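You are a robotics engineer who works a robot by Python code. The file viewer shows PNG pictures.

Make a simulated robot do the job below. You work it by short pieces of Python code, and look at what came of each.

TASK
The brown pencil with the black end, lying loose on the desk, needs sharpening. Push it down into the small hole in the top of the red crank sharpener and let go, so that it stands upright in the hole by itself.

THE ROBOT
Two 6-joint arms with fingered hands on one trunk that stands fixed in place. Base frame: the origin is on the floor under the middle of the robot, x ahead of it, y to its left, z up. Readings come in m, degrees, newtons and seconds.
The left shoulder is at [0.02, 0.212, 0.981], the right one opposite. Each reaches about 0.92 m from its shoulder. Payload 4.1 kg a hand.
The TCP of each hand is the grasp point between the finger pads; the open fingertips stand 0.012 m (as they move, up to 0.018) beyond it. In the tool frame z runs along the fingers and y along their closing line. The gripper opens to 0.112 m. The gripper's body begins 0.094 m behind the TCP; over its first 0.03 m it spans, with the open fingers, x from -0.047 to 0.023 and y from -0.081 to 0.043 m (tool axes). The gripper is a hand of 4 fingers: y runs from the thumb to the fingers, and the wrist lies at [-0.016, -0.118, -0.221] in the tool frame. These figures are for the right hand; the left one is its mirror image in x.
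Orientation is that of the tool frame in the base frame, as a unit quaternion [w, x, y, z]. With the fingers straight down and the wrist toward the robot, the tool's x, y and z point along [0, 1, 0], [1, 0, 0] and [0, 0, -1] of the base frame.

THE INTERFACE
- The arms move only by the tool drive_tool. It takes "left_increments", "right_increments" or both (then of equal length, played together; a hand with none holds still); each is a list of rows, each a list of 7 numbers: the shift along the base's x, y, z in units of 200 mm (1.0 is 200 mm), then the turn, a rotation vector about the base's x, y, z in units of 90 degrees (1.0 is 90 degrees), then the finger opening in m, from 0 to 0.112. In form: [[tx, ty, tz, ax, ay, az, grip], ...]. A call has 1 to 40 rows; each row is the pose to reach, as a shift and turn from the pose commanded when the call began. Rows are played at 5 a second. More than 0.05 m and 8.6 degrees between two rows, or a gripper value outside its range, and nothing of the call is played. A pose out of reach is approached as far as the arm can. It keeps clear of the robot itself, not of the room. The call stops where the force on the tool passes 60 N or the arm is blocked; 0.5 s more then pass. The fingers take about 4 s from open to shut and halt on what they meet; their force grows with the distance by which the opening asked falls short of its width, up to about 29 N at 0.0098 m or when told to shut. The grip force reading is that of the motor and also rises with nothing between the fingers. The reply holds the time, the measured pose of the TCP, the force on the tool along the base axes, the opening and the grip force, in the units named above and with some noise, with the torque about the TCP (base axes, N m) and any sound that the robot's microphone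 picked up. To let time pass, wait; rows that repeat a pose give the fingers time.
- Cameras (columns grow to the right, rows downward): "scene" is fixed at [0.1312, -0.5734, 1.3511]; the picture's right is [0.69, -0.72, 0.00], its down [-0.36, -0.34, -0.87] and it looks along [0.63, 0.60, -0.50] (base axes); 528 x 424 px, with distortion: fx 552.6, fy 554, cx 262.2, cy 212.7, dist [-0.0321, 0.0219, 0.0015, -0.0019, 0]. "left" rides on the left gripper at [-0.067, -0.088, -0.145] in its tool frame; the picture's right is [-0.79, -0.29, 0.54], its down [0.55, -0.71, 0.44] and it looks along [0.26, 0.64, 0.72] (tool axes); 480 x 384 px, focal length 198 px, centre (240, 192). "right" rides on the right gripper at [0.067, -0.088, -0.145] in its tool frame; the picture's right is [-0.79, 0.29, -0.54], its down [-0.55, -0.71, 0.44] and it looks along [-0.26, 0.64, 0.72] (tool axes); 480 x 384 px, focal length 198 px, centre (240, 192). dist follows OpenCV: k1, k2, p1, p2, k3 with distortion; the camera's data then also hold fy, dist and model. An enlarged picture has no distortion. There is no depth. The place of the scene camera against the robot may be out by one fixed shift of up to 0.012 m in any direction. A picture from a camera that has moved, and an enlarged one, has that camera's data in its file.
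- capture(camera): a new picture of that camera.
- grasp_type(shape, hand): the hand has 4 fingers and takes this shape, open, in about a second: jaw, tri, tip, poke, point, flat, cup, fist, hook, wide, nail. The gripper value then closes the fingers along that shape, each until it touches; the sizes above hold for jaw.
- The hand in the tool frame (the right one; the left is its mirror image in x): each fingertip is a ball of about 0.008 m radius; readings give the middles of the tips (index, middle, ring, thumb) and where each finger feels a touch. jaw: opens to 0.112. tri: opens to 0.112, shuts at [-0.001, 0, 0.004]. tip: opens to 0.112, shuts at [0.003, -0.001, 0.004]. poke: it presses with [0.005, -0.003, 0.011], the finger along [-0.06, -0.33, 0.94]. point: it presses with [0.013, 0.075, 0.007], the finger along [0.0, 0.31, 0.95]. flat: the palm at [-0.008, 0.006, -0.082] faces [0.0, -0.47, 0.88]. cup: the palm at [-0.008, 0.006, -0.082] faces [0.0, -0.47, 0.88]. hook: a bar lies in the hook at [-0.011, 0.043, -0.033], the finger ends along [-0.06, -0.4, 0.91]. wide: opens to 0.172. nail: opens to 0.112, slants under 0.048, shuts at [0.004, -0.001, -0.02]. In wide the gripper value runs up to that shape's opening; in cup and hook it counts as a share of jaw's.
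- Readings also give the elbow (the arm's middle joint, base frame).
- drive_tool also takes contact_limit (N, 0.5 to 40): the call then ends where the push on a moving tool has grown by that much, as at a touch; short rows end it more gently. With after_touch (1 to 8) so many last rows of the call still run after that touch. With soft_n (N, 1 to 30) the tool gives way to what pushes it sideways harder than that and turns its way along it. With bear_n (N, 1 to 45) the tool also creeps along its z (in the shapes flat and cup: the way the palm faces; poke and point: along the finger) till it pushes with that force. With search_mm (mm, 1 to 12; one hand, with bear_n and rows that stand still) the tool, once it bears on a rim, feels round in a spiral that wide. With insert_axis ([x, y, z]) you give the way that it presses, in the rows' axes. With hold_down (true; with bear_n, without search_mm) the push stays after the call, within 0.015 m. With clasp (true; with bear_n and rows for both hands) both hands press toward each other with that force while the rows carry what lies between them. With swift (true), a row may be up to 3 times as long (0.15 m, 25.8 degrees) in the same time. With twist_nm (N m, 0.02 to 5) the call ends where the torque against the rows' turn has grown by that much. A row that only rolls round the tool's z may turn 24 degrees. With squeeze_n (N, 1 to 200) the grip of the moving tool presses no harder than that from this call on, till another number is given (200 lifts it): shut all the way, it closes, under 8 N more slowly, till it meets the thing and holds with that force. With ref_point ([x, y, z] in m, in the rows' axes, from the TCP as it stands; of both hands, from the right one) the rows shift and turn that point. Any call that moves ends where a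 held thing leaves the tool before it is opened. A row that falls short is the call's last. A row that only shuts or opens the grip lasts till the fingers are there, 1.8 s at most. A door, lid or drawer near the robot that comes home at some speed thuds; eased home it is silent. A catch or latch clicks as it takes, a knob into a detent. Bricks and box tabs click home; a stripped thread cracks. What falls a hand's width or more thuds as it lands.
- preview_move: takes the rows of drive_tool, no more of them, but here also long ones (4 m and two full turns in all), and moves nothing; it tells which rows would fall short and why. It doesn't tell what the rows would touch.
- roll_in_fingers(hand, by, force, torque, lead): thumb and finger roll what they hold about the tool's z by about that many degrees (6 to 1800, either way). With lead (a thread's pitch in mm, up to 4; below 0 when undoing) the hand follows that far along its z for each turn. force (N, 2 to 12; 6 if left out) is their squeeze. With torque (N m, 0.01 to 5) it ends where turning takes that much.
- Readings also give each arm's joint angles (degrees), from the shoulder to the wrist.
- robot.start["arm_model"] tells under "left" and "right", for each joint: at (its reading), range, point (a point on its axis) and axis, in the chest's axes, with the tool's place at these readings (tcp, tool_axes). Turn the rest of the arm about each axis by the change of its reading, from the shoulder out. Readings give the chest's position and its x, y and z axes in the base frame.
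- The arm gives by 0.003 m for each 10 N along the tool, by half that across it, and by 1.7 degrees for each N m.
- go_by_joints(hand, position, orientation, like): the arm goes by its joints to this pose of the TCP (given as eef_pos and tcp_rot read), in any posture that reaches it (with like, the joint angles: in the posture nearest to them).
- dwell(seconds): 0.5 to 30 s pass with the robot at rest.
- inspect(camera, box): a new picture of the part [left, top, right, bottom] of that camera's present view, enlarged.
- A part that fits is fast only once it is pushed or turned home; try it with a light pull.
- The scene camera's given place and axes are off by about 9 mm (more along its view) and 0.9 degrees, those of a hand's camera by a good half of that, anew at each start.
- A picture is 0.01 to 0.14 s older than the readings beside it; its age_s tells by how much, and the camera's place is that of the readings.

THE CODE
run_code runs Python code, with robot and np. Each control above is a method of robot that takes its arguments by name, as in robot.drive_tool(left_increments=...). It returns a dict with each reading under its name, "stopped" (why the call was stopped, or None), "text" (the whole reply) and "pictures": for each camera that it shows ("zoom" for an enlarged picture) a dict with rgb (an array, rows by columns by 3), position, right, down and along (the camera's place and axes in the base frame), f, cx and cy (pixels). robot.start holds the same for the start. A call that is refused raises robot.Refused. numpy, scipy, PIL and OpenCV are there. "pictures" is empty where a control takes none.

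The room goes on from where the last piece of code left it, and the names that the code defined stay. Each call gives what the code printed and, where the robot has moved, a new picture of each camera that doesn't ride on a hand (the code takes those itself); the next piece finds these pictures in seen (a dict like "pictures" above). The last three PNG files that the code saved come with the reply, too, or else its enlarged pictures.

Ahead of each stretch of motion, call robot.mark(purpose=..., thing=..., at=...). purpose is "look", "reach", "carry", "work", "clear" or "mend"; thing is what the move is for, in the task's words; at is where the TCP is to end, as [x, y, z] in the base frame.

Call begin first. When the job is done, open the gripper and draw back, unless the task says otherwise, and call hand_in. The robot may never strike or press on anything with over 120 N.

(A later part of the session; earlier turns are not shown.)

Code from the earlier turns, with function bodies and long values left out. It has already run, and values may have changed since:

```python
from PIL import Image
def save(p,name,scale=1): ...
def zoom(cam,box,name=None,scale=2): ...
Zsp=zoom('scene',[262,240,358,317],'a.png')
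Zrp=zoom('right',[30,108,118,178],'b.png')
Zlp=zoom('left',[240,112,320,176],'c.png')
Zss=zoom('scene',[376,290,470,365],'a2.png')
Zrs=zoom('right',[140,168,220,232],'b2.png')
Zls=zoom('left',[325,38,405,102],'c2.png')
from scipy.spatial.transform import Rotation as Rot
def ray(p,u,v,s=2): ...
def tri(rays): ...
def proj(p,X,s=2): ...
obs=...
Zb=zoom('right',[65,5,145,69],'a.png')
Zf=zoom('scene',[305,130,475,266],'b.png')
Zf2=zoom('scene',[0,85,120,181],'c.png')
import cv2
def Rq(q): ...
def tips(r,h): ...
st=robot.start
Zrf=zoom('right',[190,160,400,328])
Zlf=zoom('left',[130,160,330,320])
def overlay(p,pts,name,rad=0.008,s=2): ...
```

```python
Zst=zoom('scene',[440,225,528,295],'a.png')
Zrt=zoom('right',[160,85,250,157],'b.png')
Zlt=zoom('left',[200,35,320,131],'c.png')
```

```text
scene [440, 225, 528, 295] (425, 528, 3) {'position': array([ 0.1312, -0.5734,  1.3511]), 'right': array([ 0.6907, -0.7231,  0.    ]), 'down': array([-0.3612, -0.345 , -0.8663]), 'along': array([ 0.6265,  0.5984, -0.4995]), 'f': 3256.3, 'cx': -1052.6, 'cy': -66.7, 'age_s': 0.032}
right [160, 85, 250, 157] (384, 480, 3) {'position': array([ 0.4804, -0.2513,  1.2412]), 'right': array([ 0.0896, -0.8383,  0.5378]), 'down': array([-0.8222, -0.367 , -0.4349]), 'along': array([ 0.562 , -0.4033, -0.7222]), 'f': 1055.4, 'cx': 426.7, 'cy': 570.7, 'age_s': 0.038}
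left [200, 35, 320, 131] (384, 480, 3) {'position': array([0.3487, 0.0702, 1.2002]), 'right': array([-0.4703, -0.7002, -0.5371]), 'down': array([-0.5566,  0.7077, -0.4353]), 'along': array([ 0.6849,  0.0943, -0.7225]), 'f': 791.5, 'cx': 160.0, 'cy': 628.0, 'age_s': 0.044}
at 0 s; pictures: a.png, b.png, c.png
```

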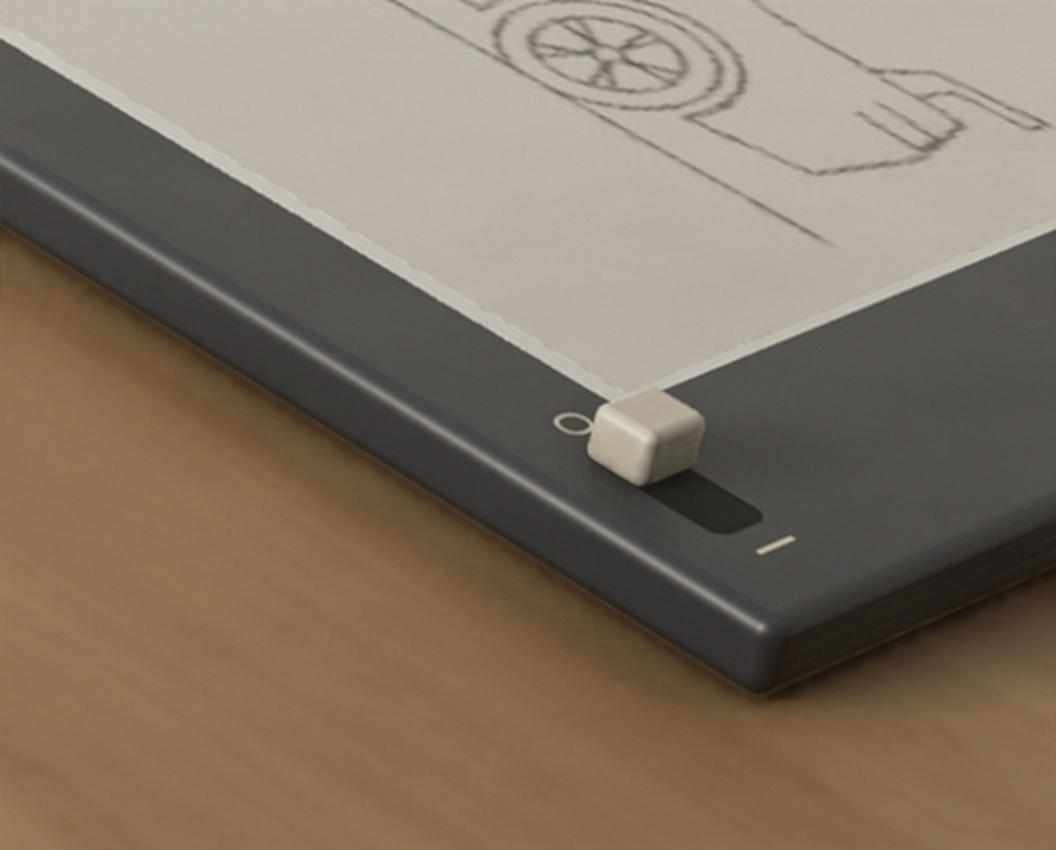

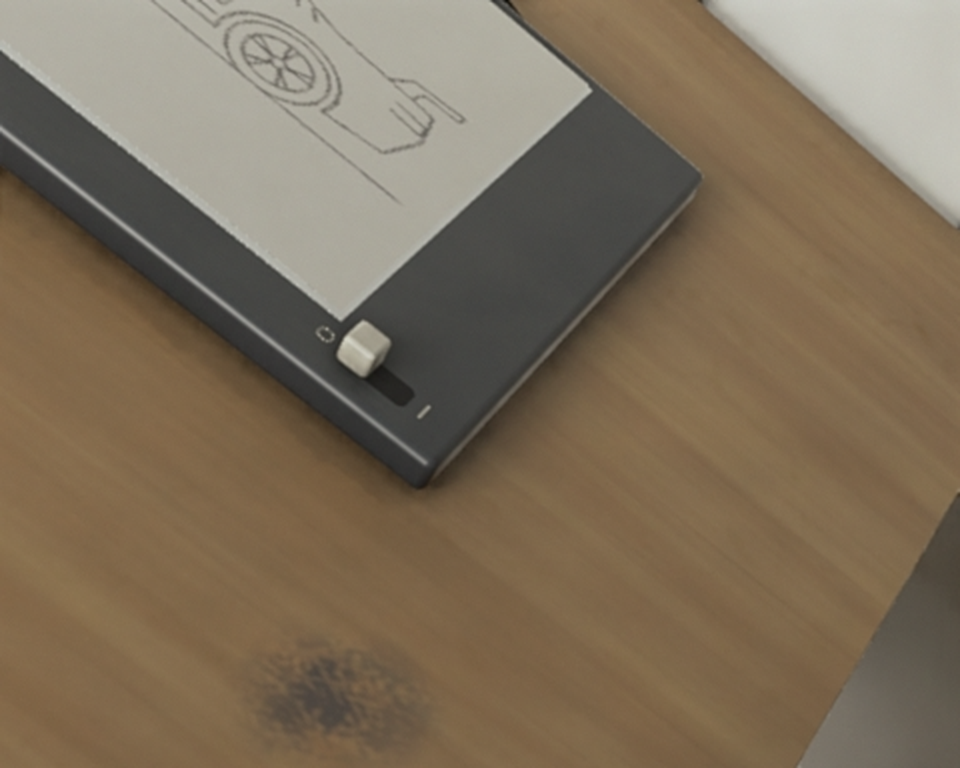

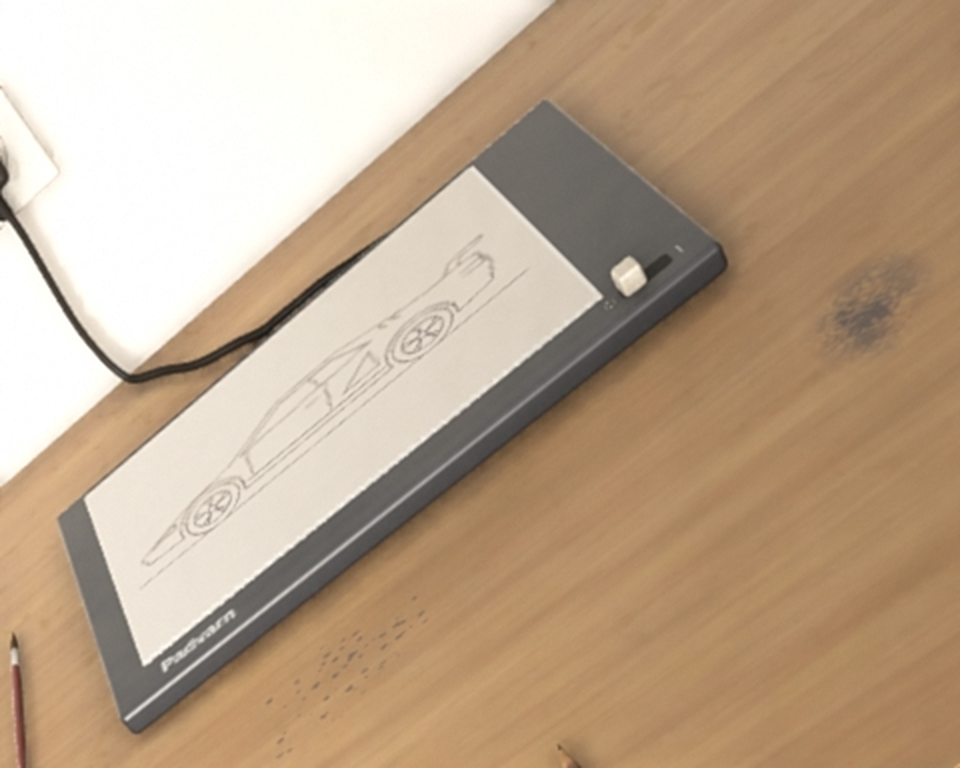

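```python
from scipy.optimize import least_squares
obs.update({
'tI':[('s',Zst,775.5,545),('r',Zrt,424,411),('l',Zlt,680,249)],
'tO':[('s',Zst,573,424),('r',Zrt,325,334),('l',Zlt,609,304)],
'wheel':[('s',Zst,608,54),('r',Zrt,278,62),('l',Zlt,423,335)],
'tpc':[('s',Zf,523,418),('r',Zb,603,587),('l',Zlt,143,666)],
'tfar':[('r',Zrt,592,91),('l',Zlt,474,167)],
'brushtip':[('r',Zb,736,312),('l',Zlt,14,631)],
'brushend':[('r',Zb,190,359),('s',Zf,317,354)],
})
tr=tips(st,'right');tl=tips(st,'left')
known=[('s',Zf,667,421,tr[0],4),('s',Zf,776,477,tr[1],4),('s',Zf,892,512,tr[2],4),('s',Zf,128,662,tr[3],6),
('s',Zf2,926,583,tl[0],4),('s',Zf2,95,722,tl[3],4),
('r',Zrf,260,110,tr[0],3),('r',Zrf,329,158,tr[1],3),('r',Zrf,409,198,tr[2],3),('r',Zrf,112,690,tr[3],8),
('l',Zlf,503,77,tl[0],3),('l',Zlf,428,131,tl[1],3),('l',Zlf,670,680,tl[3],8)]
levels=[['tI','tO','wheel','tpc','tfar'],['tip','end'],['c1','c2']]
def corr(p,c):
    B=np.stack([p['right'],p['down'],p['along']],1)
    B2=B@Rot.from_rotvec(c[3:6]).as_matrix()
    q=dict(p);q['position']=p['position']+B@c[:3];q['right'],q['down'],q['along']=B2.T
    return q
def BA(obs,known,levels,verbose=True,fix=[]):
    names=list(obs)
    X0=np.array([tri([ray(p,u,v) for c,p,u,v in obs[k]])[0] for k in names])
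    key=lambda c,p:(c,)+tuple(np.round(p['position'],4))
    views=sorted({key(o[0],o[1]) for k in names for o in obs[k] if o[0]!='s'})
    def unpack(x):
        C={'s':x[:6],'r':x[6:12],'l':x[12:18]};n=18+6*len(views)
        V=dict(zip(views,x[18:n].reshape(-1,6)))
        return C,V,dict(zip(names,x[n:].reshape(-1,3)))
    def res(x):
        C,V,P=unpack(x);r=[]
        for k in names:
            for c,p,u,v in obs[k]:
                cc=C[c]+(V[key(c,p)] if c!='s' else 0)
                r+=list((proj(corr(p,cc),P[k])-[u,v])/(2.5 if k in('c1','c2','end','brushend') else 1.2))
        for c,p,u,v,X,s in known: r+=list((proj(corr(p,C[c]),X)-[u,v])/s)
        for L in levels:
            z=np.array([P[k][2] for k in L]);r+=list((z-z.mean())/0.0005)
        for k,i,val,s in fix: r.append((P[k][i]-val)/s)
        r+=list(C['s'][:3]/0.012)+list(C['s'][3:]/np.radians(0.9))
        for c in 'rl': r+=list(C[c][:3]/0.004)+list(C[c][3:]/np.radians(0.5))
        for v in V.values(): r+=list(v[:3]/0.0005)+list(v[3:]/np.radians(0.08))
        return np.array(r)
    s=least_squares(res,np.r_[np.zeros(18+6*len(views)),X0.ravel()],x_scale=0.001)
    C,V,P=unpack(s.x);sd=np.sqrt(np.diag(np.linalg.inv(s.jac.T@s.jac)));Cs,Vs,Ps=unpack(sd)
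    if verbose:
        print('cost',s.cost,len(s.fun)-len(s.x),'max',np.abs(s.fun).max())
        for c in C: print(c,C[c][:3]*1000,np.degrees(C[c][3:]),Cs[c][:3]*1000,np.degrees(Cs[c][3:]))
        for k in P: print(k,P[k],Ps[k]*1000)
    return C,P,s
C,P,sol=BA(obs,known,levels)
print(np.round(sol.fun,1))
print(np.linalg.norm(P['tip']-P['end']))
```

```text
cost 14.784407048666202 65 max 1.913622233413643
s [ 0.9757 -7.7788 -8.5037] [ 0.5767  0.3977 -0.091 ] [2.228  1.6518 1.3905] [0.1479 0.1791 0.0879]
r [-1.4291 -3.8943 -7.4086] [-0.396   0.0427  0.3871] [0.7823 0.805  1.0553] [0.1839 0.169  0.1513]
l [-0.06    4.9302 -4.342 ] [-0.2336  0.0257 -0.255 ] [0.8862 0.8073 1.3399] [0.1658 0.2002 0.1137]
tip [ 0.8907 -0.0897  0.743 ] [2.4959 1.1485 1.6956]
end [ 0.7326 -0.0373  0.7432] [1.8646 0.9945 1.6254]
hole [ 0.7327 -0.3238  0.8546] [1.3753 0.7983 1.0913]
c1 [ 0.7009 -0.2771  0.8083] [1.4446 0.7822 1.2221]
c2 [ 0.68   -0.3459  0.809 ] [1.3895 0.8107 1.2482]
tI [ 1.0723 -0.3257  0.7563] [3.4439 1.6671 2.1139]
tO [ 1.0834 -0.2874  0.7562] [3.5369 1.6223 2.1354]
wheel [ 1.2033 -0.2414  0.7562] [4.4625 1.8228 2.3023]
tpc [ 1.1787 -0.0039  0.756 ] [4.6095 1.8994 2.3025]
tfar [ 1.2969 -0.3515  0.7562] [5.3705 2.3195 2.3189]
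brushtip [1.356  0.0275 0.7432] [6.3562 2.3254 3.0287]
brushend [1.1921 0.0992 0.7427] [8.528  4.1161 5.2128]
[ 0.4 -0.3 -0.6  0.6 -0.1 -0.1  0.3 -0.4  0.1  0.1  0.3  0.9 -0.3  0.4  0.1 -0.5 -0.1 -0.3  0.1 -0.2 -0.6 -0.1  0.3 -0.7  0.2 -0.   0.2 -0.   0.2
  0.9  0.   0.1 -0.   0.3 -0.6 -0.1  0.  -0.1  0.1 -0.4  0.8  0.6 -0.2  0.1  0.5  0.3 -0.7  0.1 -0.4  0.1  0.1 -0.3  0.5 -0.4 -0.1  0.2 -0.3 -0.2
  0.  -0.   0.   0.  -0.   0.   0.  -0.   0.7  0.4 -0.2  0.3  0.1 -0.1 -0.9 -1.9  0.7  0.5 -1.   0.2 -0.5 -0.4  0.2  0.2  0.2  0.2  0.4  0.2  0.4
  0.4  0.  -0.4 -1.1 -0.1  0.2  0.1  0.1 -0.4 -0.  -0.2  0.2 -0.7  0.7  0.1 -0.6 -0.7  0.6  0.4 -0.1 -0.4 -1.  -1.9 -0.8  0.1  0.8 -0.   1.2 -1.1
 -0.5  0.1 -0.5  0.1  0.2 -0.2 -0.1 -0.  -0.2 -0.1 -0.2 -0.2 -0.1  0.   0.2]
0.16654451513462554
at 0 s; pictures: none, as the robot has not moved
```

```python
def onz(p,c,u,v,z):
    o,d=ray(corr(p,C[c]),u,v);return o+d*(z-o[2])/d[2]
dp=P['tip']-P['end'];dp[2]=0;dp/=np.linalg.norm(dp);npl=np.array([-dp[1],dp[0],0]);UP=np.array([0,0,1.])
for p,c,pts in [(Zsp,'s',[(0,270),(232,497),(585,850)]),(Zrp,'r',[(0,351),(232,496),(668,768)]),(Zlp,'l',[(128,766),(517,512),(960,222)])]:
    print(c,[np.round([(onz(p,c,u,v,0.7393)-P['end'])@dp,(onz(p,c,u,v,0.7393)-P['end'])@npl],4) for u,v in pts])
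print('width',np.linalg.norm(onz(Zlp,'l',551,566,0.743)-onz(Zlp,'l',583,553,0.743)),'hole d',np.linalg.norm(onz(Zrs,'r',525,226,0.8546)-onz(Zrs,'r',594,236,0.8546)))
AM=st['arm_model']['right'];CH=np.array(st['chest position'])
def fk(q,pts=False):
    R=np.eye(3);t=np.zeros(3);out=[]
    for i in range(7):
        a=np.array(AM['axis'][i]);p=np.array(AM['point'][i]);out.append(R@p+t+CH)
        if i==2: continue
        Ri=Rot.from_rotvec(a/np.linalg.norm(a)*np.radians(q[i]-AM['at'][i])).as_matrix()
        t=t+R@(p-Ri@p);R=R@Ri
    T=R@np.array(AM['tcp'])+t+CH;RR=R@np.array(AM['tool_axes']).T
    return (T,RR,out) if pts else (T,RR)
def ik(T,R,q0):
    def f(x):
        q=np.insert(x,2,0);t,r=fk(q)
        return np.r_[(t-T)*1000,Rot.from_matrix(r@R.T).as_rotvec()*200]
    s=least_squares(f,np.delete(q0,2));return np.insert(s.x,2,0),np.linalg.norm(s.fun)
def Rtool(yhead,tilt):
    y=np.array([np.cos(np.radians(yhead)),np.sin(np.radians(yhead)),0]);z=np.array([0,0,-1.]);x=np.cross(y,z)
    return Rot.from_rotvec(-y*np.radians(tilt)).as_matrix()@np.stack([x,y,z],1)
ph=np.degrees(np.arctan2(dp[1],dp[0]));print(ph)
q0=np.array(st['right_joint angles']);T0=np.array(st['right_eef_pos'])
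G=P['end']+dp*0.014
def sim(way,q,n=8,pr=True):
    Q=[]
    for (Ta,ha,ta),(Tb,hb,tb) in zip(way[:-1],way[1:]):
        for s in np.linspace(0,1,n+1)[1:]:
            q,e=ik(Ta+(Tb-Ta)*s,Rtool(ha+(hb-ha)*s,ta+(tb-ta)*s),q);Q.append(q)
            if pr: print('  ',np.round(q),round(e,1))
        if pr: print('  --')
    return np.array(Q)
for name,h,t,h2,t2 in [('A45',ph+90,45,0,-45),('A30',ph+90,30,0,-60),('B70',ph-90,-80,-20,10)]:
    print(name,Rtool(h,t)[:,2],Rtool(h2,t2)@Rtool(h,t).T@dp)
    sim([(T0,-14,0),(G,h,t),(P['hole']+[0,0,0.17],h2,t2)],q0)
```

```text
s [array([0.0251, 0.0885]), array([0.0281, 0.0106]), array([ 0.031 , -0.0945])]
r [array([0.0268, 0.0526]), array([0.0281, 0.0063]), array([ 0.031, -0.087])]
l [array([0.0246, 0.1256]), array([0.0282, 0.0046]), array([ 0.0321, -0.1183])]
width 0.008360094229502952 hole d 0.01359216304347254
-18.345268678189065
A45 [ 0.6712 -0.2226 -0.7071] [ 0.  0. -1.]
   [ -9.  17.   0.  98. -48.  39.  36.] 0.0
   [-10.  23.   0. 102. -58.  32.  36.] 0.0
   [-10.  28.   0. 105. -74.  25.  42.] 0.0
   [ -8.  35.   0. 106. -98.  19.  55.] 0.0
   [  -5.   42.    0.  103. -126.   16.   70.] 0.0
   [  -3.   50.    0.   95. -154.   13.   85.] 0.0
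   [  -2.   59.    0.   82. -189.    9.  108.] 0.0
   [  -9.   69.    0.   62. -284.    3.  199.] 0.0
  --
   [ -12.   63.    0.   73. -375.    2.  304.] 10.2
   [ -11.   60.    0.   68. -378.   16.  319.] 0.0
   [  -9.   60.    0.   53. -366.   35.  318.] 0.0
   [  -5.   63.    0.   35. -359.   53.  323.] 0.0
   [  -1.   69.    0.   11. -353.   71.  332.] 4.7
   [   4.   65.    0.   10. -347.   73.  341.] 13.2
   [   8.   63.    0.    8. -340.   75.  350.] 17.2
   [  13.   61.    0.    7. -332.   75.  358.] 16.6
  --
A30 [ 0.4746 -0.1574 -0.866 ] [-0. -0. -1.]
   [ -9.  17.   0.  97. -45.  38.  34.] 0.0
   [ -9.  23.   0. 100. -50.  31.  30.] 0.0
   [-10.  29.   0. 101. -57.  23.  29.] 0.0
   [ -9.  35.   0. 101. -69.  16.  31.] 0.0
   [ -7.  42.   0.  99. -88.   9.  39.] 0.0
   [  -4.   50.    0.   93. -117.    3.   56.] 0.0
   [  -3.   60.    0.   80. -142.   -5.   69.] 3.8
   [ -7.  68.   0.  77. -83.  -6.   4.] 0.0
  --
   [   0.   68.    0.   57. -162.  -26.   91.] 0.0
   [   3.   69.    0.   42. -168.  -44.  109.] 0.0
   [   6.   76.    0.   16. -167.  -66.  123.] 2.6
   [  10.   72.    0.   17. -162.  -69.  132.] 12.7
   [  14.   69.    0.   18. -155.  -71.  141.] 19.0
   [  19.   67.    0.   20. -148.  -72.  148.] 20.9
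   [  23.   65.    0.   21. -139.  -72.  156.] 18.1
   [  26.   64.    0.   23. -130.  -72.  162.] 11.0
  --
B70 [ 0.9348 -0.31   -0.1736] [ 0. -0. -1.]
   [ -8.  15.   0. 102. -52.  37.  66.] 0.0
   [ -6.  19.   0. 112. -77.  28. 107.] 0.0
   [  -4.   25.    0.  118. -110.   30.  155.] 0.0
   [  -6.   34.    0.  120. -127.   43.  189.] 0.0
   [ -10.   47.    0.  116. -128.   59.  210.] 0.0
   [ -16.   63.    0.  105. -121.   73.  224.] 0.0
   [ -21.   81.    0.   82. -111.   83.  228.] 0.0
   [ -23.  112.    0.   25. -105.   86.  210.] 12.3
  --
   [ -20.   85.    0.   72. -109.   80.  222.] 0.0
   [ -15.   69.    0.   90. -116.   68.  214.] 0.0
   [ -11.   57.    0.   96. -116.   54.  196.] 0.0
   [  -8.   49.    0.   94. -106.   41.  168.] 0.0
   [ -8.  46.   0.  86. -83.  37. 128.] 0.0
   [ -8.  47.   0.  71. -60.  44.  87.] 0.0
   [ -8.  51.   0.  52. -49.  55.  55.] 0.0
   [ -8.  58.   0.  29. -45.  67.  27.] 0.0
  --
at 0 s; pictures: none, as the robot has not moved
```

```python
for t,h2 in [(55,-40),(60,-40),(65,-40),(70,-35),(80,-30)]:
    print(t,h2)
    Q=sim([(T0,-14,0),(G-Rtool(ph+90,t)[:,2]*0.05,ph+90,t),(G,ph+90,t),(G+[0,0,0.05],ph+90,t),(P['hole']+[0,0,0.17],h2,t-90),(P['hole']+[0,0,0.11],h2,t-90)],q0,n=12,pr=False)
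    print(np.round(Q[[2,5,8,11,23,35,37,39,41,43,45,47,59]]))
```

```text
55 -40
[[ -12.   21.    0.  104.  -62.   33.   40.]
 [ -10.   32.    0.  111. -107.   24.   63.]
 [  -7.   46.    0.  106. -156.   26.   86.]
 [  -4.   63.    0.   90. -195.   30.   99.]
 [  -2.   69.    0.   76. -204.   23.  107.]
 [  -4.   64.    0.   79. -204.   20.  108.]
 [  -6.   57.    0.   85. -149.   14.   76.]
 [ -11.   53.    0.   81.  -81.   19.   33.]
 [ -11.   53.    0.   66.  -42.   32.   15.]
 [  -7.   50.    0.   58.  -29.   39.   22.]
 [  -3.   43.    0.   62.  -26.   35.   40.]
 [   1.   35.    0.   76.  -41.   22.   73.]
 [   7.   37.    0.   88.  -73.   10.  104.]]
60 -40
[[ -12.   21.    0.  105.  -65.   34.   42.]
 [ -10.   32.    0.  112. -112.   27.   66.]
 [  -7.   47.    0.  108. -158.   32.   86.]
 [  -4.   65.    0.   93. -193.   39.   93.]
 [  -1.   70.    0.   80. -200.   31.   99.]
 [  -3.   64.    0.   82. -198.   28.   99.]
 [  -6.   57.    0.   87. -155.   21.   79.]
 [ -10.   53.    0.   85.  -99.   21.   48.]
 [ -12.   52.    0.   70.  -54.   31.   25.]
 [  -8.   50.    0.   60.  -37.   40.   27.]
 [  -4.   44.    0.   61.  -33.   39.   43.]
 [  -0.   37.    0.   73.  -42.   28.   72.]
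 [   4.   38.    0.   83.  -61.   18.   90.]]
65 -40
[[ -12.   21.    0.  106.  -67.   34.   44.]
 [ -10.   32.    0.  113. -116.   29.   69.]
 [  -7.   48.    0.  110. -159.   37.   85.]
 [  -3.   67.    0.   95. -192.   46.   89.]
 [  -1.   72.    0.   81. -198.   38.   94.]
 [  -3.   66.    0.   85. -196.   35.   94.]
 [  -7.   58.    0.   89. -159.   27.   80.]
 [ -10.   53.    0.   87. -110.   25.   56.]
 [ -12.   52.    0.   74.  -66.   32.   33.]
 [ -10.   50.    0.   61.  -45.   41.   31.]
 [  -6.   46.    0.   59.  -38.   42.   44.]
 [  -2.   38.    0.   68.  -43.   35.   70.]
 [   2.   40.    0.   79.  -57.   25.   84.]]
70 -35
[[ -12.   21.    0.  107.  -70.   35.   46.]
 [ -11.   33.    0.  115. -119.   32.   71.]
 [  -8.   49.    0.  111. -160.   43.   85.]
 [  -3.   69.    0.   96. -193.   53.   86.]
 [  -1.   74.    0.   82. -197.   45.   90.]
 [  -2.   67.    0.   86. -196.   42.   90.]
 [  -6.   59.    0.   91. -163.   33.   80.]
 [ -10.   53.    0.   89. -121.   28.   62.]
 [ -12.   51.    0.   78.  -76.   31.   38.]
 [ -10.   51.    0.   63.  -49.   41.   30.]
 [  -6.   48.    0.   56.  -38.   46.   38.]
 [  -2.   41.    0.   61.  -37.   41.   57.]
 [   0.   42.    0.   72.  -47.   30.   68.]]
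80 -30
[[ -13.   22.    0.  108.  -74.   36.   49.]
 [ -11.   34.    0.  116. -124.   38.   74.]
 [  -8.   53.    0.  114. -162.   54.   83.]
 [  -2.   75.    0.   94. -195.   66.   79.]
 [   0.   78.    0.   82. -198.   57.   83.]
 [  -2.   71.    0.   87. -196.   55.   83.]
 [  -6.   61.    0.   94. -168.   45.   79.]
 [ -10.   54.    0.   92. -134.   36.   68.]
 [ -12.   51.    0.   83.  -94.   35.   49.]
 [ -12.   51.    0.   67.  -62.   42.   35.]
 [  -9.   50.    0.   53.  -45.   51.   35.]
 [  -4.   46.    0.   49.  -38.   52.   46.]
 [  -2.   45.    0.   64.  -45.   40.   56.]]
at 0 s; pictures: none, as the robot has not moved
```

```python
TH=60
RG=Rtool(ph+90,TH)
qg,e=ik(G,RG,np.array([-1,70,0,80,-20,-31,-81.]));print(qg,e)
for h2 in(-25,-32):
    Q=sim([(G,ph+90,TH),(G+[0,0,0.05],ph+90,TH),(P['hole']+[0,0,0.17],h2,TH-90),(P['hole']+[0,0,0.10],h2,TH-90)],qg,n=6,pr=False);print(np.round(Q[5:]))
robot.mark(purpose='reach',thing='brown pencil with the black end',at=G.tolist())
r=robot.grasp_type(shape='tip',hand='right');print(r['text'])
```

```text
[-14.7102  70.1792   0.      83.8038   2.6486 -34.2317 -93.5521] 4.086024063294335e-13
[[ -17.   64.    0.   85.    6.  -30.  -96.]
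 [ -11.   58.    0.   68.   97.  -10. -173.]
 [  -5.   55.    0.   61.  142.  -22. -203.]
 [  -1.   54.    0.   51.  157.  -37. -201.]
 [   4.   53.    0.   43.  167.  -47. -192.]
 [  10.   49.    0.   43.  176.  -48. -181.]
 [  15.   41.    0.   54.  185.  -39. -171.]
 [  16.   41.    0.   56.  186.  -36. -172.]
 [  16.   41.    0.   58.  187.  -34. -173.]
 [  16.   42.    0.   60.  188.  -32. -174.]
 [  17.   42.    0.   62.  189.  -30. -176.]
 [  17.   42.    0.   64.  190.  -28. -177.]
 [  18.   43.    0.   66.  191.  -26. -179.]]
[[ -17.   64.    0.   85.    6.  -30.  -96.]
 [ -11.   58.    0.   67.   95.  -12. -170.]
 [  -6.   55.    0.   60.  138.  -24. -197.]
 [  -2.   54.    0.   50.  153.  -38. -194.]
 [   3.   52.    0.   43.  163.  -47. -185.]
 [   9.   47.    0.   46.  170.  -46. -172.]
 [  14.   39.    0.   57.  176.  -35. -158.]
 [  14.   40.    0.   59.  176.  -33. -158.]
 [  14.   40.    0.   60.  176.  -31. -158.]
 [  15.   40.    0.   62.  177.  -29. -159.]
 [  15.   40.    0.   64.  177.  -27. -160.]
 [  16.   41.    0.   65.  178.  -25. -160.]
 [  16.   41.    0.   67.  178.  -23. -161.]]
time: 0.9
left_eef_pos: [0.4495, 0.1135, 1.0548]
left_tcp_rot: [-0.001, 0.788, 0.616, -0.001]
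left_ft_force: [0.3, -0.4, 0.2]
left_torque: [0.04, 0.01, 0.03]
left_grip_width: 0.1117
left_finger_force: 0.1
left_shape: jaw
left_fingertips: [[-0.0125, 0.0624, 0.0037], [0.0106, 0.0637, 0.004], [0.0334, 0.0639, -0.0006], [-0.0002, -0.0645, 0.0027]]
left_joint angles: [-32.2, 6.4, 0.0, 121.2, -48.5, 34.8, 48.3]
left_elbow: [0.0858, 0.3004, 1.3372]
right_eef_pos: [0.5486, -0.3363, 1.0962]
right_tcp_rot: [-0.001, 0.788, 0.616, -0.001]
right_ft_force: [-0.2, 0.2, -0.3]
right_torque: [-0.02, 0.02, 0.01]
right_grip_width: 0.1117
right_finger_force: 0.1
right_shape: tip
right_fingertips: [[0.0117, 0.0637, 0.0041], [-0.0107, -0.0151, -0.033], [-0.0266, -0.0192, -0.038], [-0.0001, -0.0643, 0.002]]
right_joint angles: [-7.8, 12.6, 0.0, 93.1, -42.3, 46.1, 37.5]
right_elbow: [0.1357, -0.3191, 1.3205]
chest position: [-0.0002, -0.0003, 0.9808]
chest axes: [[1.0, 0.0, 0.0], [0.0, 1.0, 0.0], [0.0, 0.0, 1.0]]
at 1 s; pictures: scene
```

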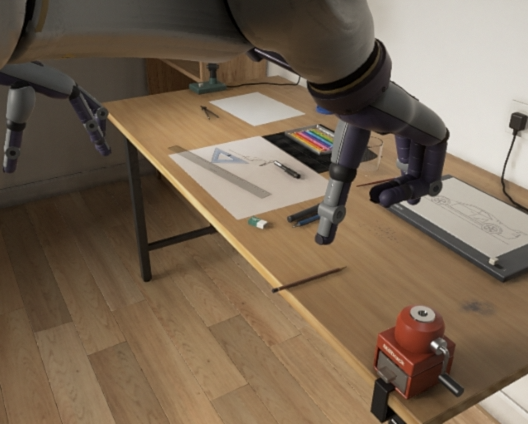

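```python
RANGE=np.array(AM['range'])
def allik(T,R):
    out=[]
    for q5 in(-150,-60,30,120):
        for q6 in(-40,40):
            q,e=ik(T,R,np.array([0,55,0,80,q5,q6,-q5-40.]))
            q=(q+180)%360-180
            if e<0.5 and np.all(q>=RANGE[:,0]) and np.all(q<=RANGE[:,1]) and not any(np.abs(q-o).max()<2 for o in out): out.append(q)
    return out
for t in(15,20,25,30,40,45,50,60,70):
    for rho in(0,):
        R=Rot.from_rotvec(dp*np.radians(rho)).as_matrix()@Rtool(ph+90,t)
        print('grasp',t,rho,[np.round(q).tolist() for q in allik(G,R)])
    for h2 in(-30,-45,-60,-75):
        print('     ins',h2,[np.round(q).tolist() for q in allik(P['hole']+[0,0,0.17],Rtool(h2,t-90))],[np.round(q).tolist() for q in allik(P['hole']+[0,0,0.10],Rtool(h2,t-90))])
```

```text
grasp 15 0 [[-0.0, 80.0, 0.0, 36.0, -162.0, -42.0, 88.0], [-11.0, 82.0, 0.0, 25.0, 10.0, 49.0, -75.0]]
     ins -30 [[19.0, 39.0, 0.0, 90.0, -67.0, -37.0, 110.0], [20.0, 41.0, 0.0, 63.0, 78.0, 36.0, -27.0]] [[21.0, 45.0, 0.0, 92.0, -61.0, -41.0, 100.0], [24.0, 47.0, 0.0, 65.0, 88.0, 38.0, -41.0]]
     ins -45 [[10.0, 35.0, 0.0, 97.0, -24.0, -31.0, 79.0], [20.0, 36.0, 0.0, 79.0, 114.0, 24.0, -61.0]] [[13.0, 42.0, 0.0, 99.0, -24.0, -39.0, 76.0], [23.0, 43.0, 0.0, 82.0, 126.0, 31.0, -76.0]]
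     ins -60 [[3.0, 35.0, 0.0, 95.0, 17.0, -32.0, 48.0]] [[5.0, 42.0, 0.0, 99.0, 9.0, -42.0, 55.0]]
     ins -75 [[10.0, 36.0, 0.0, 105.0, -159.0, 49.0, -131.0], [-3.0, 37.0, 0.0, 91.0, 44.0, -43.0, 29.0]] [[-1.0, 44.0, 0.0, 95.0, 35.0, -50.0, 40.0]]
grasp 20 0 [[-1.0, 75.0, 0.0, 51.0, -157.0, -29.0, 79.0], [-11.0, 76.0, 0.0, 41.0, 11.0, 35.0, -79.0]]
     ins -30 [[18.0, 38.0, 0.0, 90.0, -71.0, -32.0, 112.0], [18.0, 40.0, 0.0, 62.0, 68.0, 32.0, -21.0]] [[20.0, 43.0, 0.0, 92.0, -63.0, -36.0, 100.0], [22.0, 46.0, 0.0, 65.0, 80.0, 34.0, -36.0]]
     ins -45 [[9.0, 34.0, 0.0, 95.0, -22.0, -23.0, 75.0], [17.0, 35.0, 0.0, 76.0, 101.0, 17.0, -50.0]] [[11.0, 40.0, 0.0, 98.0, -21.0, -32.0, 72.0], [22.0, 41.0, 0.0, 81.0, 121.0, 25.0, -74.0]]
     ins -60 [[2.0, 33.0, 0.0, 91.0, 28.0, -25.0, 34.0]] [[5.0, 40.0, 0.0, 96.0, 16.0, -35.0, 46.0]]
     ins -75 [[8.0, 34.0, 0.0, 105.0, -153.0, 45.0, -138.0], [-3.0, 36.0, 0.0, 87.0, 54.0, -38.0, 16.0]] [[12.0, 41.0, 0.0, 106.0, -160.0, 52.0, -132.0], [-1.0, 42.0, 0.0, 92.0, 42.0, -45.0, 30.0]]
grasp 25 0 [[-2.0, 71.0, 0.0, 63.0, -144.0, -17.0, 64.0], [-12.0, 73.0, 0.0, 50.0, 11.0, 25.0, -82.0]]
     ins -30 [[18.0, 37.0, 0.0, 89.0, -77.0, -27.0, 115.0], [16.0, 39.0, 0.0, 62.0, 58.0, 30.0, -13.0]] [[19.0, 42.0, 0.0, 91.0, -65.0, -31.0, 101.0], [19.0, 44.0, 0.0, 64.0, 71.0, 30.0, -30.0]]
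     ins -45 [[7.0, 33.0, 0.0, 93.0, -18.0, -16.0, 69.0], [13.0, 34.0, 0.0, 74.0, 78.0, 10.0, -29.0]] [[10.0, 39.0, 0.0, 96.0, -18.0, -25.0, 66.0], [20.0, 40.0, 0.0, 79.0, 113.0, 18.0, -68.0]]
     ins -60 [[3.0, 33.0, 0.0, 85.0, 47.0, -18.0, 11.0]] [[4.0, 39.0, 0.0, 93.0, 25.0, -28.0, 34.0]]
     ins -75 [[7.0, 34.0, 0.0, 104.0, -145.0, 42.0, -147.0], [-2.0, 35.0, 0.0, 83.0, 66.0, -35.0, 1.0]] [[10.0, 40.0, 0.0, 105.0, -154.0, 47.0, -139.0], [-1.0, 41.0, 0.0, 88.0, 51.0, -40.0, 18.0]]
grasp 30 0 [[-7.0, 68.0, 0.0, 77.0, -83.0, -6.0, 4.0], [-13.0, 71.0, 0.0, 58.0, 11.0, 16.0, -86.0]]
     ins -30 [[17.0, 36.0, 0.0, 87.0, -85.0, -23.0, 121.0], [13.0, 38.0, 0.0, 62.0, 46.0, 28.0, -5.0]] [[18.0, 41.0, 0.0, 91.0, -68.0, -26.0, 102.0], [17.0, 43.0, 0.0, 64.0, 61.0, 26.0, -23.0]]
     ins -45 [[6.0, 33.0, 0.0, 87.0, -7.0, -7.0, 55.0], [7.0, 34.0, 0.0, 77.0, 37.0, 3.0, 11.0]] [[9.0, 38.0, 0.0, 93.0, -11.0, -18.0, 58.0], [16.0, 39.0, 0.0, 76.0, 96.0, 11.0, -52.0]]
     ins -60 [[5.0, 33.0, 0.0, 79.0, 80.0, -13.0, -25.0]] [[4.0, 38.0, 0.0, 87.0, 41.0, -21.0, 15.0]]
     ins -75 [[5.0, 33.0, 0.0, 102.0, -136.0, 39.0, -158.0], [-2.0, 35.0, 0.0, 79.0, 78.0, -33.0, -15.0]] [[9.0, 39.0, 0.0, 104.0, -146.0, 44.0, -148.0], [-1.0, 41.0, 0.0, 84.0, 63.0, -36.0, 4.0]]
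grasp 40 0 [[-13.0, 69.0, 0.0, 65.0, 28.0, 2.0, -109.0], [-14.0, 68.0, 0.0, 73.0, -6.0, -6.0, -74.0]]
     ins -30 [[18.0, 35.0, 0.0, 82.0, -116.0, -19.0, 145.0], [8.0, 38.0, 0.0, 63.0, 22.0, 26.0, 14.0]] [[16.0, 39.0, 0.0, 89.0, -80.0, -16.0, 109.0], [12.0, 42.0, 0.0, 66.0, 35.0, 21.0, -2.0]]
     ins -45 [] []
     ins -60 [[7.0, 33.0, 0.0, 73.0, 119.0, -18.0, -72.0]] [[13.0, 36.0, 0.0, 98.0, -151.0, 22.0, -161.0], [7.0, 38.0, 0.0, 77.0, 92.0, -16.0, -43.0]]
     ins -75 [[-1.0, 36.0, 0.0, 71.0, 101.0, -36.0, -44.0]] [[5.0, 38.0, 0.0, 101.0, -127.0, 40.0, -169.0], [0.0, 40.0, 0.0, 76.0, 87.0, -35.0, -27.0]]
grasp 45 0 [[-9.0, 69.0, 0.0, 62.0, 76.0, 3.0, -161.0], [-14.0, 68.0, 0.0, 76.0, 2.0, -12.0, -84.0]]
     ins -30 [[18.0, 36.0, 0.0, 76.0, -138.0, -20.0, 164.0], [6.0, 38.0, 0.0, 63.0, 10.0, 26.0, 23.0]] [[16.0, 39.0, 0.0, 88.0, -94.0, -12.0, 120.0], [9.0, 41.0, 0.0, 68.0, 20.0, 19.0, 10.0]]
     ins -45 [[10.0, 32.0, 0.0, 91.0, -105.0, 4.0, 143.0]] []
     ins -60 [[5.0, 32.0, 0.0, 95.0, -110.0, 22.0, 159.0], [7.0, 34.0, 0.0, 70.0, 127.0, -24.0, -82.0]] [[7.0, 38.0, 0.0, 74.0, 108.0, -19.0, -62.0]]
     ins -75 [[-2.0, 34.0, 0.0, 94.0, -101.0, 39.0, 164.0], [-1.0, 37.0, 0.0, 66.0, 109.0, -40.0, -56.0]] [[1.0, 41.0, 0.0, 72.0, 97.0, -37.0, -41.0]]
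grasp 50 0 [[-2.0, 69.0, 0.0, 71.0, 144.0, 14.0, 123.0], [-14.0, 68.0, 0.0, 79.0, 3.0, -19.0, -88.0]]
     ins -30 [[5.0, 38.0, 0.0, 63.0, -1.0, 27.0, 31.0]] [[18.0, 39.0, 0.0, 83.0, -126.0, -12.0, 148.0], [7.0, 41.0, 0.0, 70.0, 4.0, 18.0, 24.0]]
     ins -45 [[4.0, 33.0, 0.0, 87.0, -68.0, 13.0, 106.0]] [[14.0, 37.0, 0.0, 91.0, -132.0, 6.0, 165.0]]
     ins -60 [[2.0, 33.0, 0.0, 91.0, -92.0, 26.0, 141.0], [6.0, 35.0, 0.0, 65.0, 131.0, -30.0, -89.0]] [[7.0, 37.0, 0.0, 96.0, -117.0, 24.0, 164.0], [7.0, 39.0, 0.0, 71.0, 117.0, -24.0, -75.0]]
     ins -75 [[-4.0, 36.0, 0.0, 89.0, -90.0, 42.0, 151.0], [-1.0, 38.0, 0.0, 61.0, 116.0, -45.0, -66.0]] [[1.0, 39.0, 0.0, 95.0, -104.0, 40.0, 166.0], [1.0, 42.0, 0.0, 67.0, 106.0, -40.0, -53.0]]
grasp 60 0 [[-1.0, 70.0, 0.0, 80.0, 160.0, 31.0, 99.0], [-15.0, 70.0, 0.0, 84.0, 3.0, -34.0, -94.0]]
     ins -30 [[1.0, 39.0, 0.0, 62.0, -19.0, 33.0, 42.0]] [[4.0, 41.0, 0.0, 72.0, -24.0, 21.0, 46.0]]
     ins -45 [[-1.0, 36.0, 0.0, 76.0, -53.0, 29.0, 86.0], [9.0, 38.0, 0.0, 57.0, 154.0, -36.0, -129.0]] [[5.0, 38.0, 0.0, 87.0, -78.0, 19.0, 111.0], [12.0, 41.0, 0.0, 65.0, 149.0, -26.0, -123.0]]
     ins -60 [[-3.0, 37.0, 0.0, 80.0, -70.0, 38.0, 114.0], [4.0, 39.0, 0.0, 54.0, 135.0, -45.0, -100.0]] [[1.0, 39.0, 0.0, 89.0, -87.0, 32.0, 133.0], [5.0, 42.0, 0.0, 62.0, 127.0, -37.0, -90.0]]
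     ins -75 [[-7.0, 40.0, 0.0, 75.0, -72.0, 52.0, 128.0], [-2.0, 43.0, 0.0, 48.0, 124.0, -58.0, -82.0]] [[-3.0, 43.0, 0.0, 85.0, -83.0, 46.0, 142.0], [0.0, 45.0, 0.0, 57.0, 118.0, -51.0, -72.0]]
grasp 70 0 [[-1.0, 74.0, 0.0, 82.0, 163.0, 45.0, 90.0], [-15.0, 73.0, 0.0, 86.0, 1.0, -48.0, -98.0]]
     ins -30 [[-2.0, 42.0, 0.0, 57.0, -30.0, 42.0, 46.0]] [[1.0, 43.0, 0.0, 70.0, -39.0, 29.0, 56.0], [12.0, 44.0, 0.0, 56.0, 163.0, -35.0, -153.0]]
     ins -45 [[-4.0, 41.0, 0.0, 65.0, -49.0, 43.0, 76.0], [6.0, 43.0, 0.0, 44.0, 148.0, -51.0, -130.0]] [[-0.0, 42.0, 0.0, 77.0, -63.0, 32.0, 91.0], [8.0, 44.0, 0.0, 54.0, 143.0, -40.0, -124.0]]
     ins -60 [[-7.0, 43.0, 0.0, 64.0, -59.0, 52.0, 96.0], [1.0, 46.0, 0.0, 39.0, 136.0, -60.0, -111.0]] [[-3.0, 44.0, 0.0, 76.0, -69.0, 44.0, 110.0], [3.0, 47.0, 0.0, 50.0, 130.0, -51.0, -102.0]]
     ins -75 [[-9.0, 48.0, 0.0, 56.0, -61.0, 65.0, 108.0], [-2.0, 53.0, 0.0, 26.0, 128.0, -74.0, -99.0]] [[-6.0, 48.0, 0.0, 69.0, -68.0, 57.0, 121.0], [-1.0, 52.0, 0.0, 41.0, 124.0, -64.0, -88.0]]
at 1 s; pictures: none, as the robot has not moved
```

```python
def unit(v): v=np.array(v,float);return v/np.linalg.norm(v)
YT=unit([0.007,0.023,0.001]);CT=np.array([0.0035,-0.0005,0.0035])
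def frame(d,y):
    d=unit(d);y=unit(y-d*(y@d));return np.stack([d,y,np.cross(d,y)],1)
def dtool(th):
    d=np.array([-np.cos(np.radians(th)),0,np.sin(np.radians(th))]);return unit(d-YT*(d@YT))
def Rgrasp(th,roll=30):
    return frame(dp,np.cos(np.radians(roll))*npl-np.sin(np.radians(roll))*UP)@frame(dtool(th),YT).T
def Rins(d,h):
    return frame(-UP,np.array([np.cos(np.radians(h)),np.sin(np.radians(h)),0]))@frame(d,YT).T
for t in(45,55,65,75):
    R=Rgrasp(t);print('grasp',t,np.round(R.T,2).tolist(),[np.round(q).tolist() for q in allik(G-R@CT,R)])
    for h2 in(-30,-45,-60,-75,-90):
        R=Rins(dtool(t),h2)
        print('     ins',h2,[np.round(q).tolist() for q in allik(P['hole']+[0,0,0.175],R)],[np.round(q).tolist() for q in allik(P['hole']+[0,0,0.10],R)])
```

```text
grasp 45 [[-0.66, 0.12, -0.74], [0.46, 0.85, -0.27], [0.59, -0.52, -0.62]] [[-14.0, 72.0, 0.0, 55.0, 106.0, -19.0, 165.0], [-11.0, 70.0, 0.0, 80.0, -136.0, 24.0, 48.0]]
     ins -30 [[2.0, 37.0, 0.0, 68.0, -20.0, 29.0, 64.0]] [[5.0, 39.0, 0.0, 78.0, -27.0, 15.0, 72.0]]
     ins -45 [[0.0, 34.0, 0.0, 83.0, -60.0, 25.0, 116.0], [10.0, 36.0, 0.0, 63.0, 153.0, -32.0, -105.0]] [[7.0, 37.0, 0.0, 93.0, -95.0, 16.0, 148.0], [12.0, 39.0, 0.0, 70.0, 145.0, -22.0, -97.0]]
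     ins -60 [[-3.0, 34.0, 0.0, 86.0, -76.0, 36.0, 143.0], [3.0, 37.0, 0.0, 60.0, 131.0, -42.0, -74.0]] [[2.0, 38.0, 0.0, 94.0, -96.0, 31.0, 163.0], [5.0, 40.0, 0.0, 67.0, 122.0, -34.0, -62.0]]
     ins -75 [[-7.0, 38.0, 0.0, 81.0, -76.0, 51.0, 155.0], [-2.0, 41.0, 0.0, 54.0, 121.0, -56.0, -56.0]] [[-3.0, 42.0, 0.0, 90.0, -89.0, 46.0, 170.0], [-0.0, 44.0, 0.0, 62.0, 114.0, -49.0, -44.0]]
     ins -90 [[-11.0, 45.0, 0.0, 71.0, -72.0, 66.0, 162.0], [-6.0, 49.0, 0.0, 41.0, 117.0, -71.0, -46.0]] [[-4.0, 51.0, 0.0, 51.0, 113.0, -64.0, -35.0]]
grasp 55 [[-0.56, 0.03, -0.83], [0.42, 0.87, -0.25], [0.71, -0.49, -0.5]] [[-9.0, 71.0, 0.0, 83.0, -158.0, 30.0, 61.0], [-18.0, 72.0, 0.0, 65.0, 62.0, -21.0, -154.0]]
     ins -30 [[-1.0, 39.0, 0.0, 64.0, -32.0, 37.0, 70.0]] [[3.0, 40.0, 0.0, 77.0, -44.0, 23.0, 83.0], [14.0, 42.0, 0.0, 62.0, 164.0, -30.0, -132.0]]
     ins -45 [[-3.0, 37.0, 0.0, 73.0, -54.0, 39.0, 103.0], [6.0, 40.0, 0.0, 52.0, 146.0, -46.0, -106.0]] [[1.0, 39.0, 0.0, 85.0, -71.0, 29.0, 122.0], [8.0, 42.0, 0.0, 61.0, 140.0, -36.0, -98.0]]
     ins -60 [[-6.0, 39.0, 0.0, 73.0, -63.0, 49.0, 124.0], [1.0, 42.0, 0.0, 47.0, 133.0, -56.0, -84.0]] [[-2.0, 41.0, 0.0, 84.0, -76.0, 41.0, 140.0], [3.0, 44.0, 0.0, 57.0, 127.0, -47.0, -74.0]]
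     ins -75 [[-9.0, 45.0, 0.0, 66.0, -64.0, 62.0, 136.0], [-3.0, 48.0, 0.0, 37.0, 126.0, -70.0, -70.0]] [[-6.0, 46.0, 0.0, 77.0, -73.0, 55.0, 149.0], [-1.0, 49.0, 0.0, 49.0, 121.0, -61.0, -60.0]]
     ins -90 [[-12.0, 54.0, 0.0, 49.0, -62.0, 78.0, 142.0], [-6.0, 61.0, 0.0, 11.0, 122.0, -88.0, -68.0]] [[-9.0, 53.0, 0.0, 64.0, -67.0, 69.0, 154.0], [-4.0, 57.0, 0.0, 34.0, 120.0, -76.0, -52.0]]
grasp 65 [[-0.44, -0.05, -0.9], [0.38, 0.89, -0.23], [0.81, -0.45, -0.37]] [[-19.0, 73.0, 0.0, 76.0, 30.0, -32.0, -127.0]]
     ins -30 [[-3.0, 42.0, 0.0, 59.0, -40.0, 46.0, 71.0], [7.0, 44.0, 0.0, 40.0, 155.0, -54.0, -132.0]] [[0.0, 42.0, 0.0, 73.0, -51.0, 33.0, 84.0], [10.0, 45.0, 0.0, 53.0, 151.0, -41.0, -126.0]]
     ins -45 [[-6.0, 43.0, 0.0, 62.0, -52.0, 52.0, 95.0], [3.0, 46.0, 0.0, 38.0, 142.0, -60.0, -111.0]] [[-2.0, 43.0, 0.0, 75.0, -63.0, 41.0, 109.0], [5.0, 46.0, 0.0, 51.0, 137.0, -49.0, -102.0]]
     ins -60 [[-8.0, 47.0, 0.0, 56.0, -57.0, 63.0, 110.0], [-1.0, 51.0, 0.0, 28.0, 133.0, -72.0, -96.0]] [[-5.0, 47.0, 0.0, 71.0, -65.0, 53.0, 123.0], [1.0, 50.0, 0.0, 44.0, 129.0, -61.0, -85.0]]
     ins -75 [[-11.0, 56.0, 0.0, 40.0, -57.0, 78.0, 117.0]] [[-8.0, 53.0, 0.0, 60.0, -63.0, 67.0, 131.0], [-2.0, 57.0, 0.0, 30.0, 125.0, -75.0, -75.0]]
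     ins -90 [] [[-10.0, 66.0, 0.0, 34.0, -59.0, 84.0, 132.0]]
grasp 75 [[-0.3, -0.12, -0.95], [0.34, 0.91, -0.23], [0.89, -0.39, -0.24]] [[-18.0, 74.0, 0.0, 83.0, 14.0, -45.0, -119.0]]
     ins -30 [[-6.0, 46.0, 0.0, 51.0, -46.0, 56.0, 69.0], [4.0, 50.0, 0.0, 27.0, 146.0, -66.0, -134.0]] [[-3.0, 46.0, 0.0, 68.0, -55.0, 43.0, 82.0], [6.0, 49.0, 0.0, 44.0, 142.0, -52.0, -126.0]]
     ins -45 [[-8.0, 50.0, 0.0, 46.0, -52.0, 66.0, 85.0], [0.0, 57.0, 0.0, 12.0, 137.0, -78.0, -122.0]] [[-5.0, 49.0, 0.0, 64.0, -60.0, 54.0, 99.0], [2.0, 52.0, 0.0, 38.0, 133.0, -62.0, -108.0]]
     ins -60 [] [[-7.0, 55.0, 0.0, 54.0, -59.0, 67.0, 108.0], [-1.0, 60.0, 0.0, 23.0, 129.0, -76.0, -98.0]]
     ins -75 [] []
     ins -90 [] []
at 1 s; pictures: none, as the robot has not moved
```

```python
TH=50;RG=Rgrasp(TH)
cmd={'T':np.array(r['right_eef_pos']),'R':Rq(r['right_tcp_rot']),'g':0.112}
def mkrows(poses):
    return [list((T-cmd['T'])/0.2)+list(Rot.from_matrix(R@cmd['R'].T).as_rotvec()/(np.pi/2))+[float(g)] for T,R,g in poses]
def ease(n):
    t=np.linspace(0,1,n+1)[1:];return 0.5-0.5*np.cos(np.pi*t)
def slerp(Ra,Rb,s): return Rot.from_rotvec(Rot.from_matrix(Rb@Ra.T).as_rotvec()*s).as_matrix()@Ra
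def line(T,R,g,n):
    return [(cmd['T']+(T-cmd['T'])*s,slerp(cmd['R'],R,s),cmd['g']+(g-cmd['g'])*s) for s in ease(n)]
def show(r):
    print('\n'.join(l for l in r['text'].split('\n') if not l.startswith(('left_','chest'))));print('stopped',r['stopped'])
def play(poses,**kw):
    global r
    r=robot.drive_tool(right_increments=mkrows(poses),**kw)
    if r['stopped']: cmd['T']=np.array(r['right_eef_pos']);cmd['R']=Rq(r['right_tcp_rot'])
    else: cmd['T'],cmd['R']=poses[-1][0].copy(),poses[-1][1].copy()
    cmd['g']=poses[-1][2];show(r);return r
def jpath(poses):
    q=np.array(r['right_joint angles']);out=[]
    for T,R,g in poses:
        q,e=ik(T,R,q);out.append(np.r_[q,e])
    return np.round(np.array(out))
YW=np.cos(np.radians(30))*npl-np.sin(np.radians(30))*UP;UW=np.cross(dp,YW)
PRE=G-0.035*dp+0.015*UW-RG@CT
ps=line(PRE,RG,0.03,20)
print(jpath(ps)[1::2]);pv=robot.preview_move(right_increments=mkrows(ps));print(pv['text'])
```

```text
[[  -8.   13.    0.   95.  -45.   44.   38.    0.]
 [ -10.   15.    0.  101.  -53.   39.   42.    0.]
 [ -10.   18.    0.  107.  -69.   32.   50.    0.]
 [ -10.   24.    0.  112.  -93.   28.   63.    0.]
 [ -10.   33.    0.  112. -116.   29.   73.    0.]
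 [ -11.   43.    0.  108. -131.   31.   75.    0.]
 [ -12.   53.    0.  103. -140.   33.   71.    0.]
 [ -12.   60.    0.   96. -145.   33.   65.    0.]
 [ -13.   65.    0.   91. -148.   32.   60.    0.]
 [ -13.   67.    0.   89. -148.   31.   59.    0.]]
every row is in reach
right fingertips at the last pose, as now bent (base frame): [[0.739, 0.031, 0.732], [0.695, -0.019, 0.791], [0.699, -0.021, 0.808], [0.689, -0.078, 0.776]]
at 1 s; pictures: scene
```

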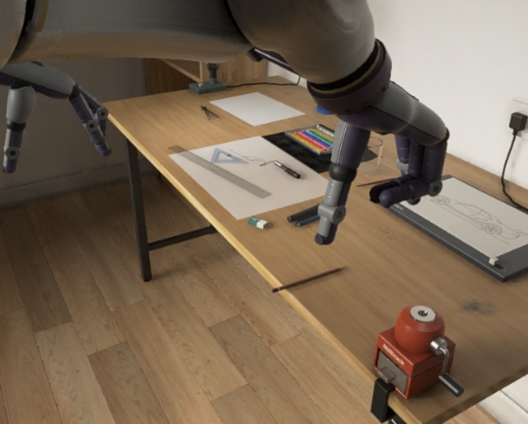

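```python
robot.mark(purpose='reach',thing='brown pencil with the black end',at=PRE.tolist())
play(ps);r1=r
R1=robot.capture(camera='right')['pictures']['right'];L1=robot.capture(camera='left')['pictures']['left']
save(R1,'a.png',2);save(L1,'b.png',2)
print(PRE,Rot.from_matrix(Rq(r['right_tcp_rot'])@RG.T).as_rotvec(degrees=True))
print([proj(corr(R1,C['r']),P[k],1) for k in('end','tip','hole')])
```

```text
time: 5.3
right_eef_pos: [0.7147, -0.0205, 0.7592]
right_tcp_rot: [0.411, 0.149, 0.872, -0.219]
right_ft_force: [-0.5, 0.5, 0.0]
right_torque: [-0.01, 0.01, -0.01]
right_grip_width: 0.0304
right_finger_force: 0.0
right_shape: tip
right_fingertips: [[0.0074, 0.0214, 0.0049], [-0.0108, -0.0161, -0.0352], [-0.0265, -0.0221, -0.0451], [-0.0004, -0.0241, 0.002]]
right_joint angles: [-12.8, 67.1, 0.0, 89.3, -148.1, 31.2, 58.7]
right_elbow: [0.3657, -0.1766, 1.1117]
right joints allow a turn about the tool's z of: [130.0, -10.0]
stopped None
[ 0.7151 -0.0216  0.7607] [0.1915 0.4311 0.0487]
[array([226.335 , 242.8691]), array([242.1536, 276.7106]), array([160.5482, 763.516 ])]
at 5 s; pictures: scene, a.png, b.png
```

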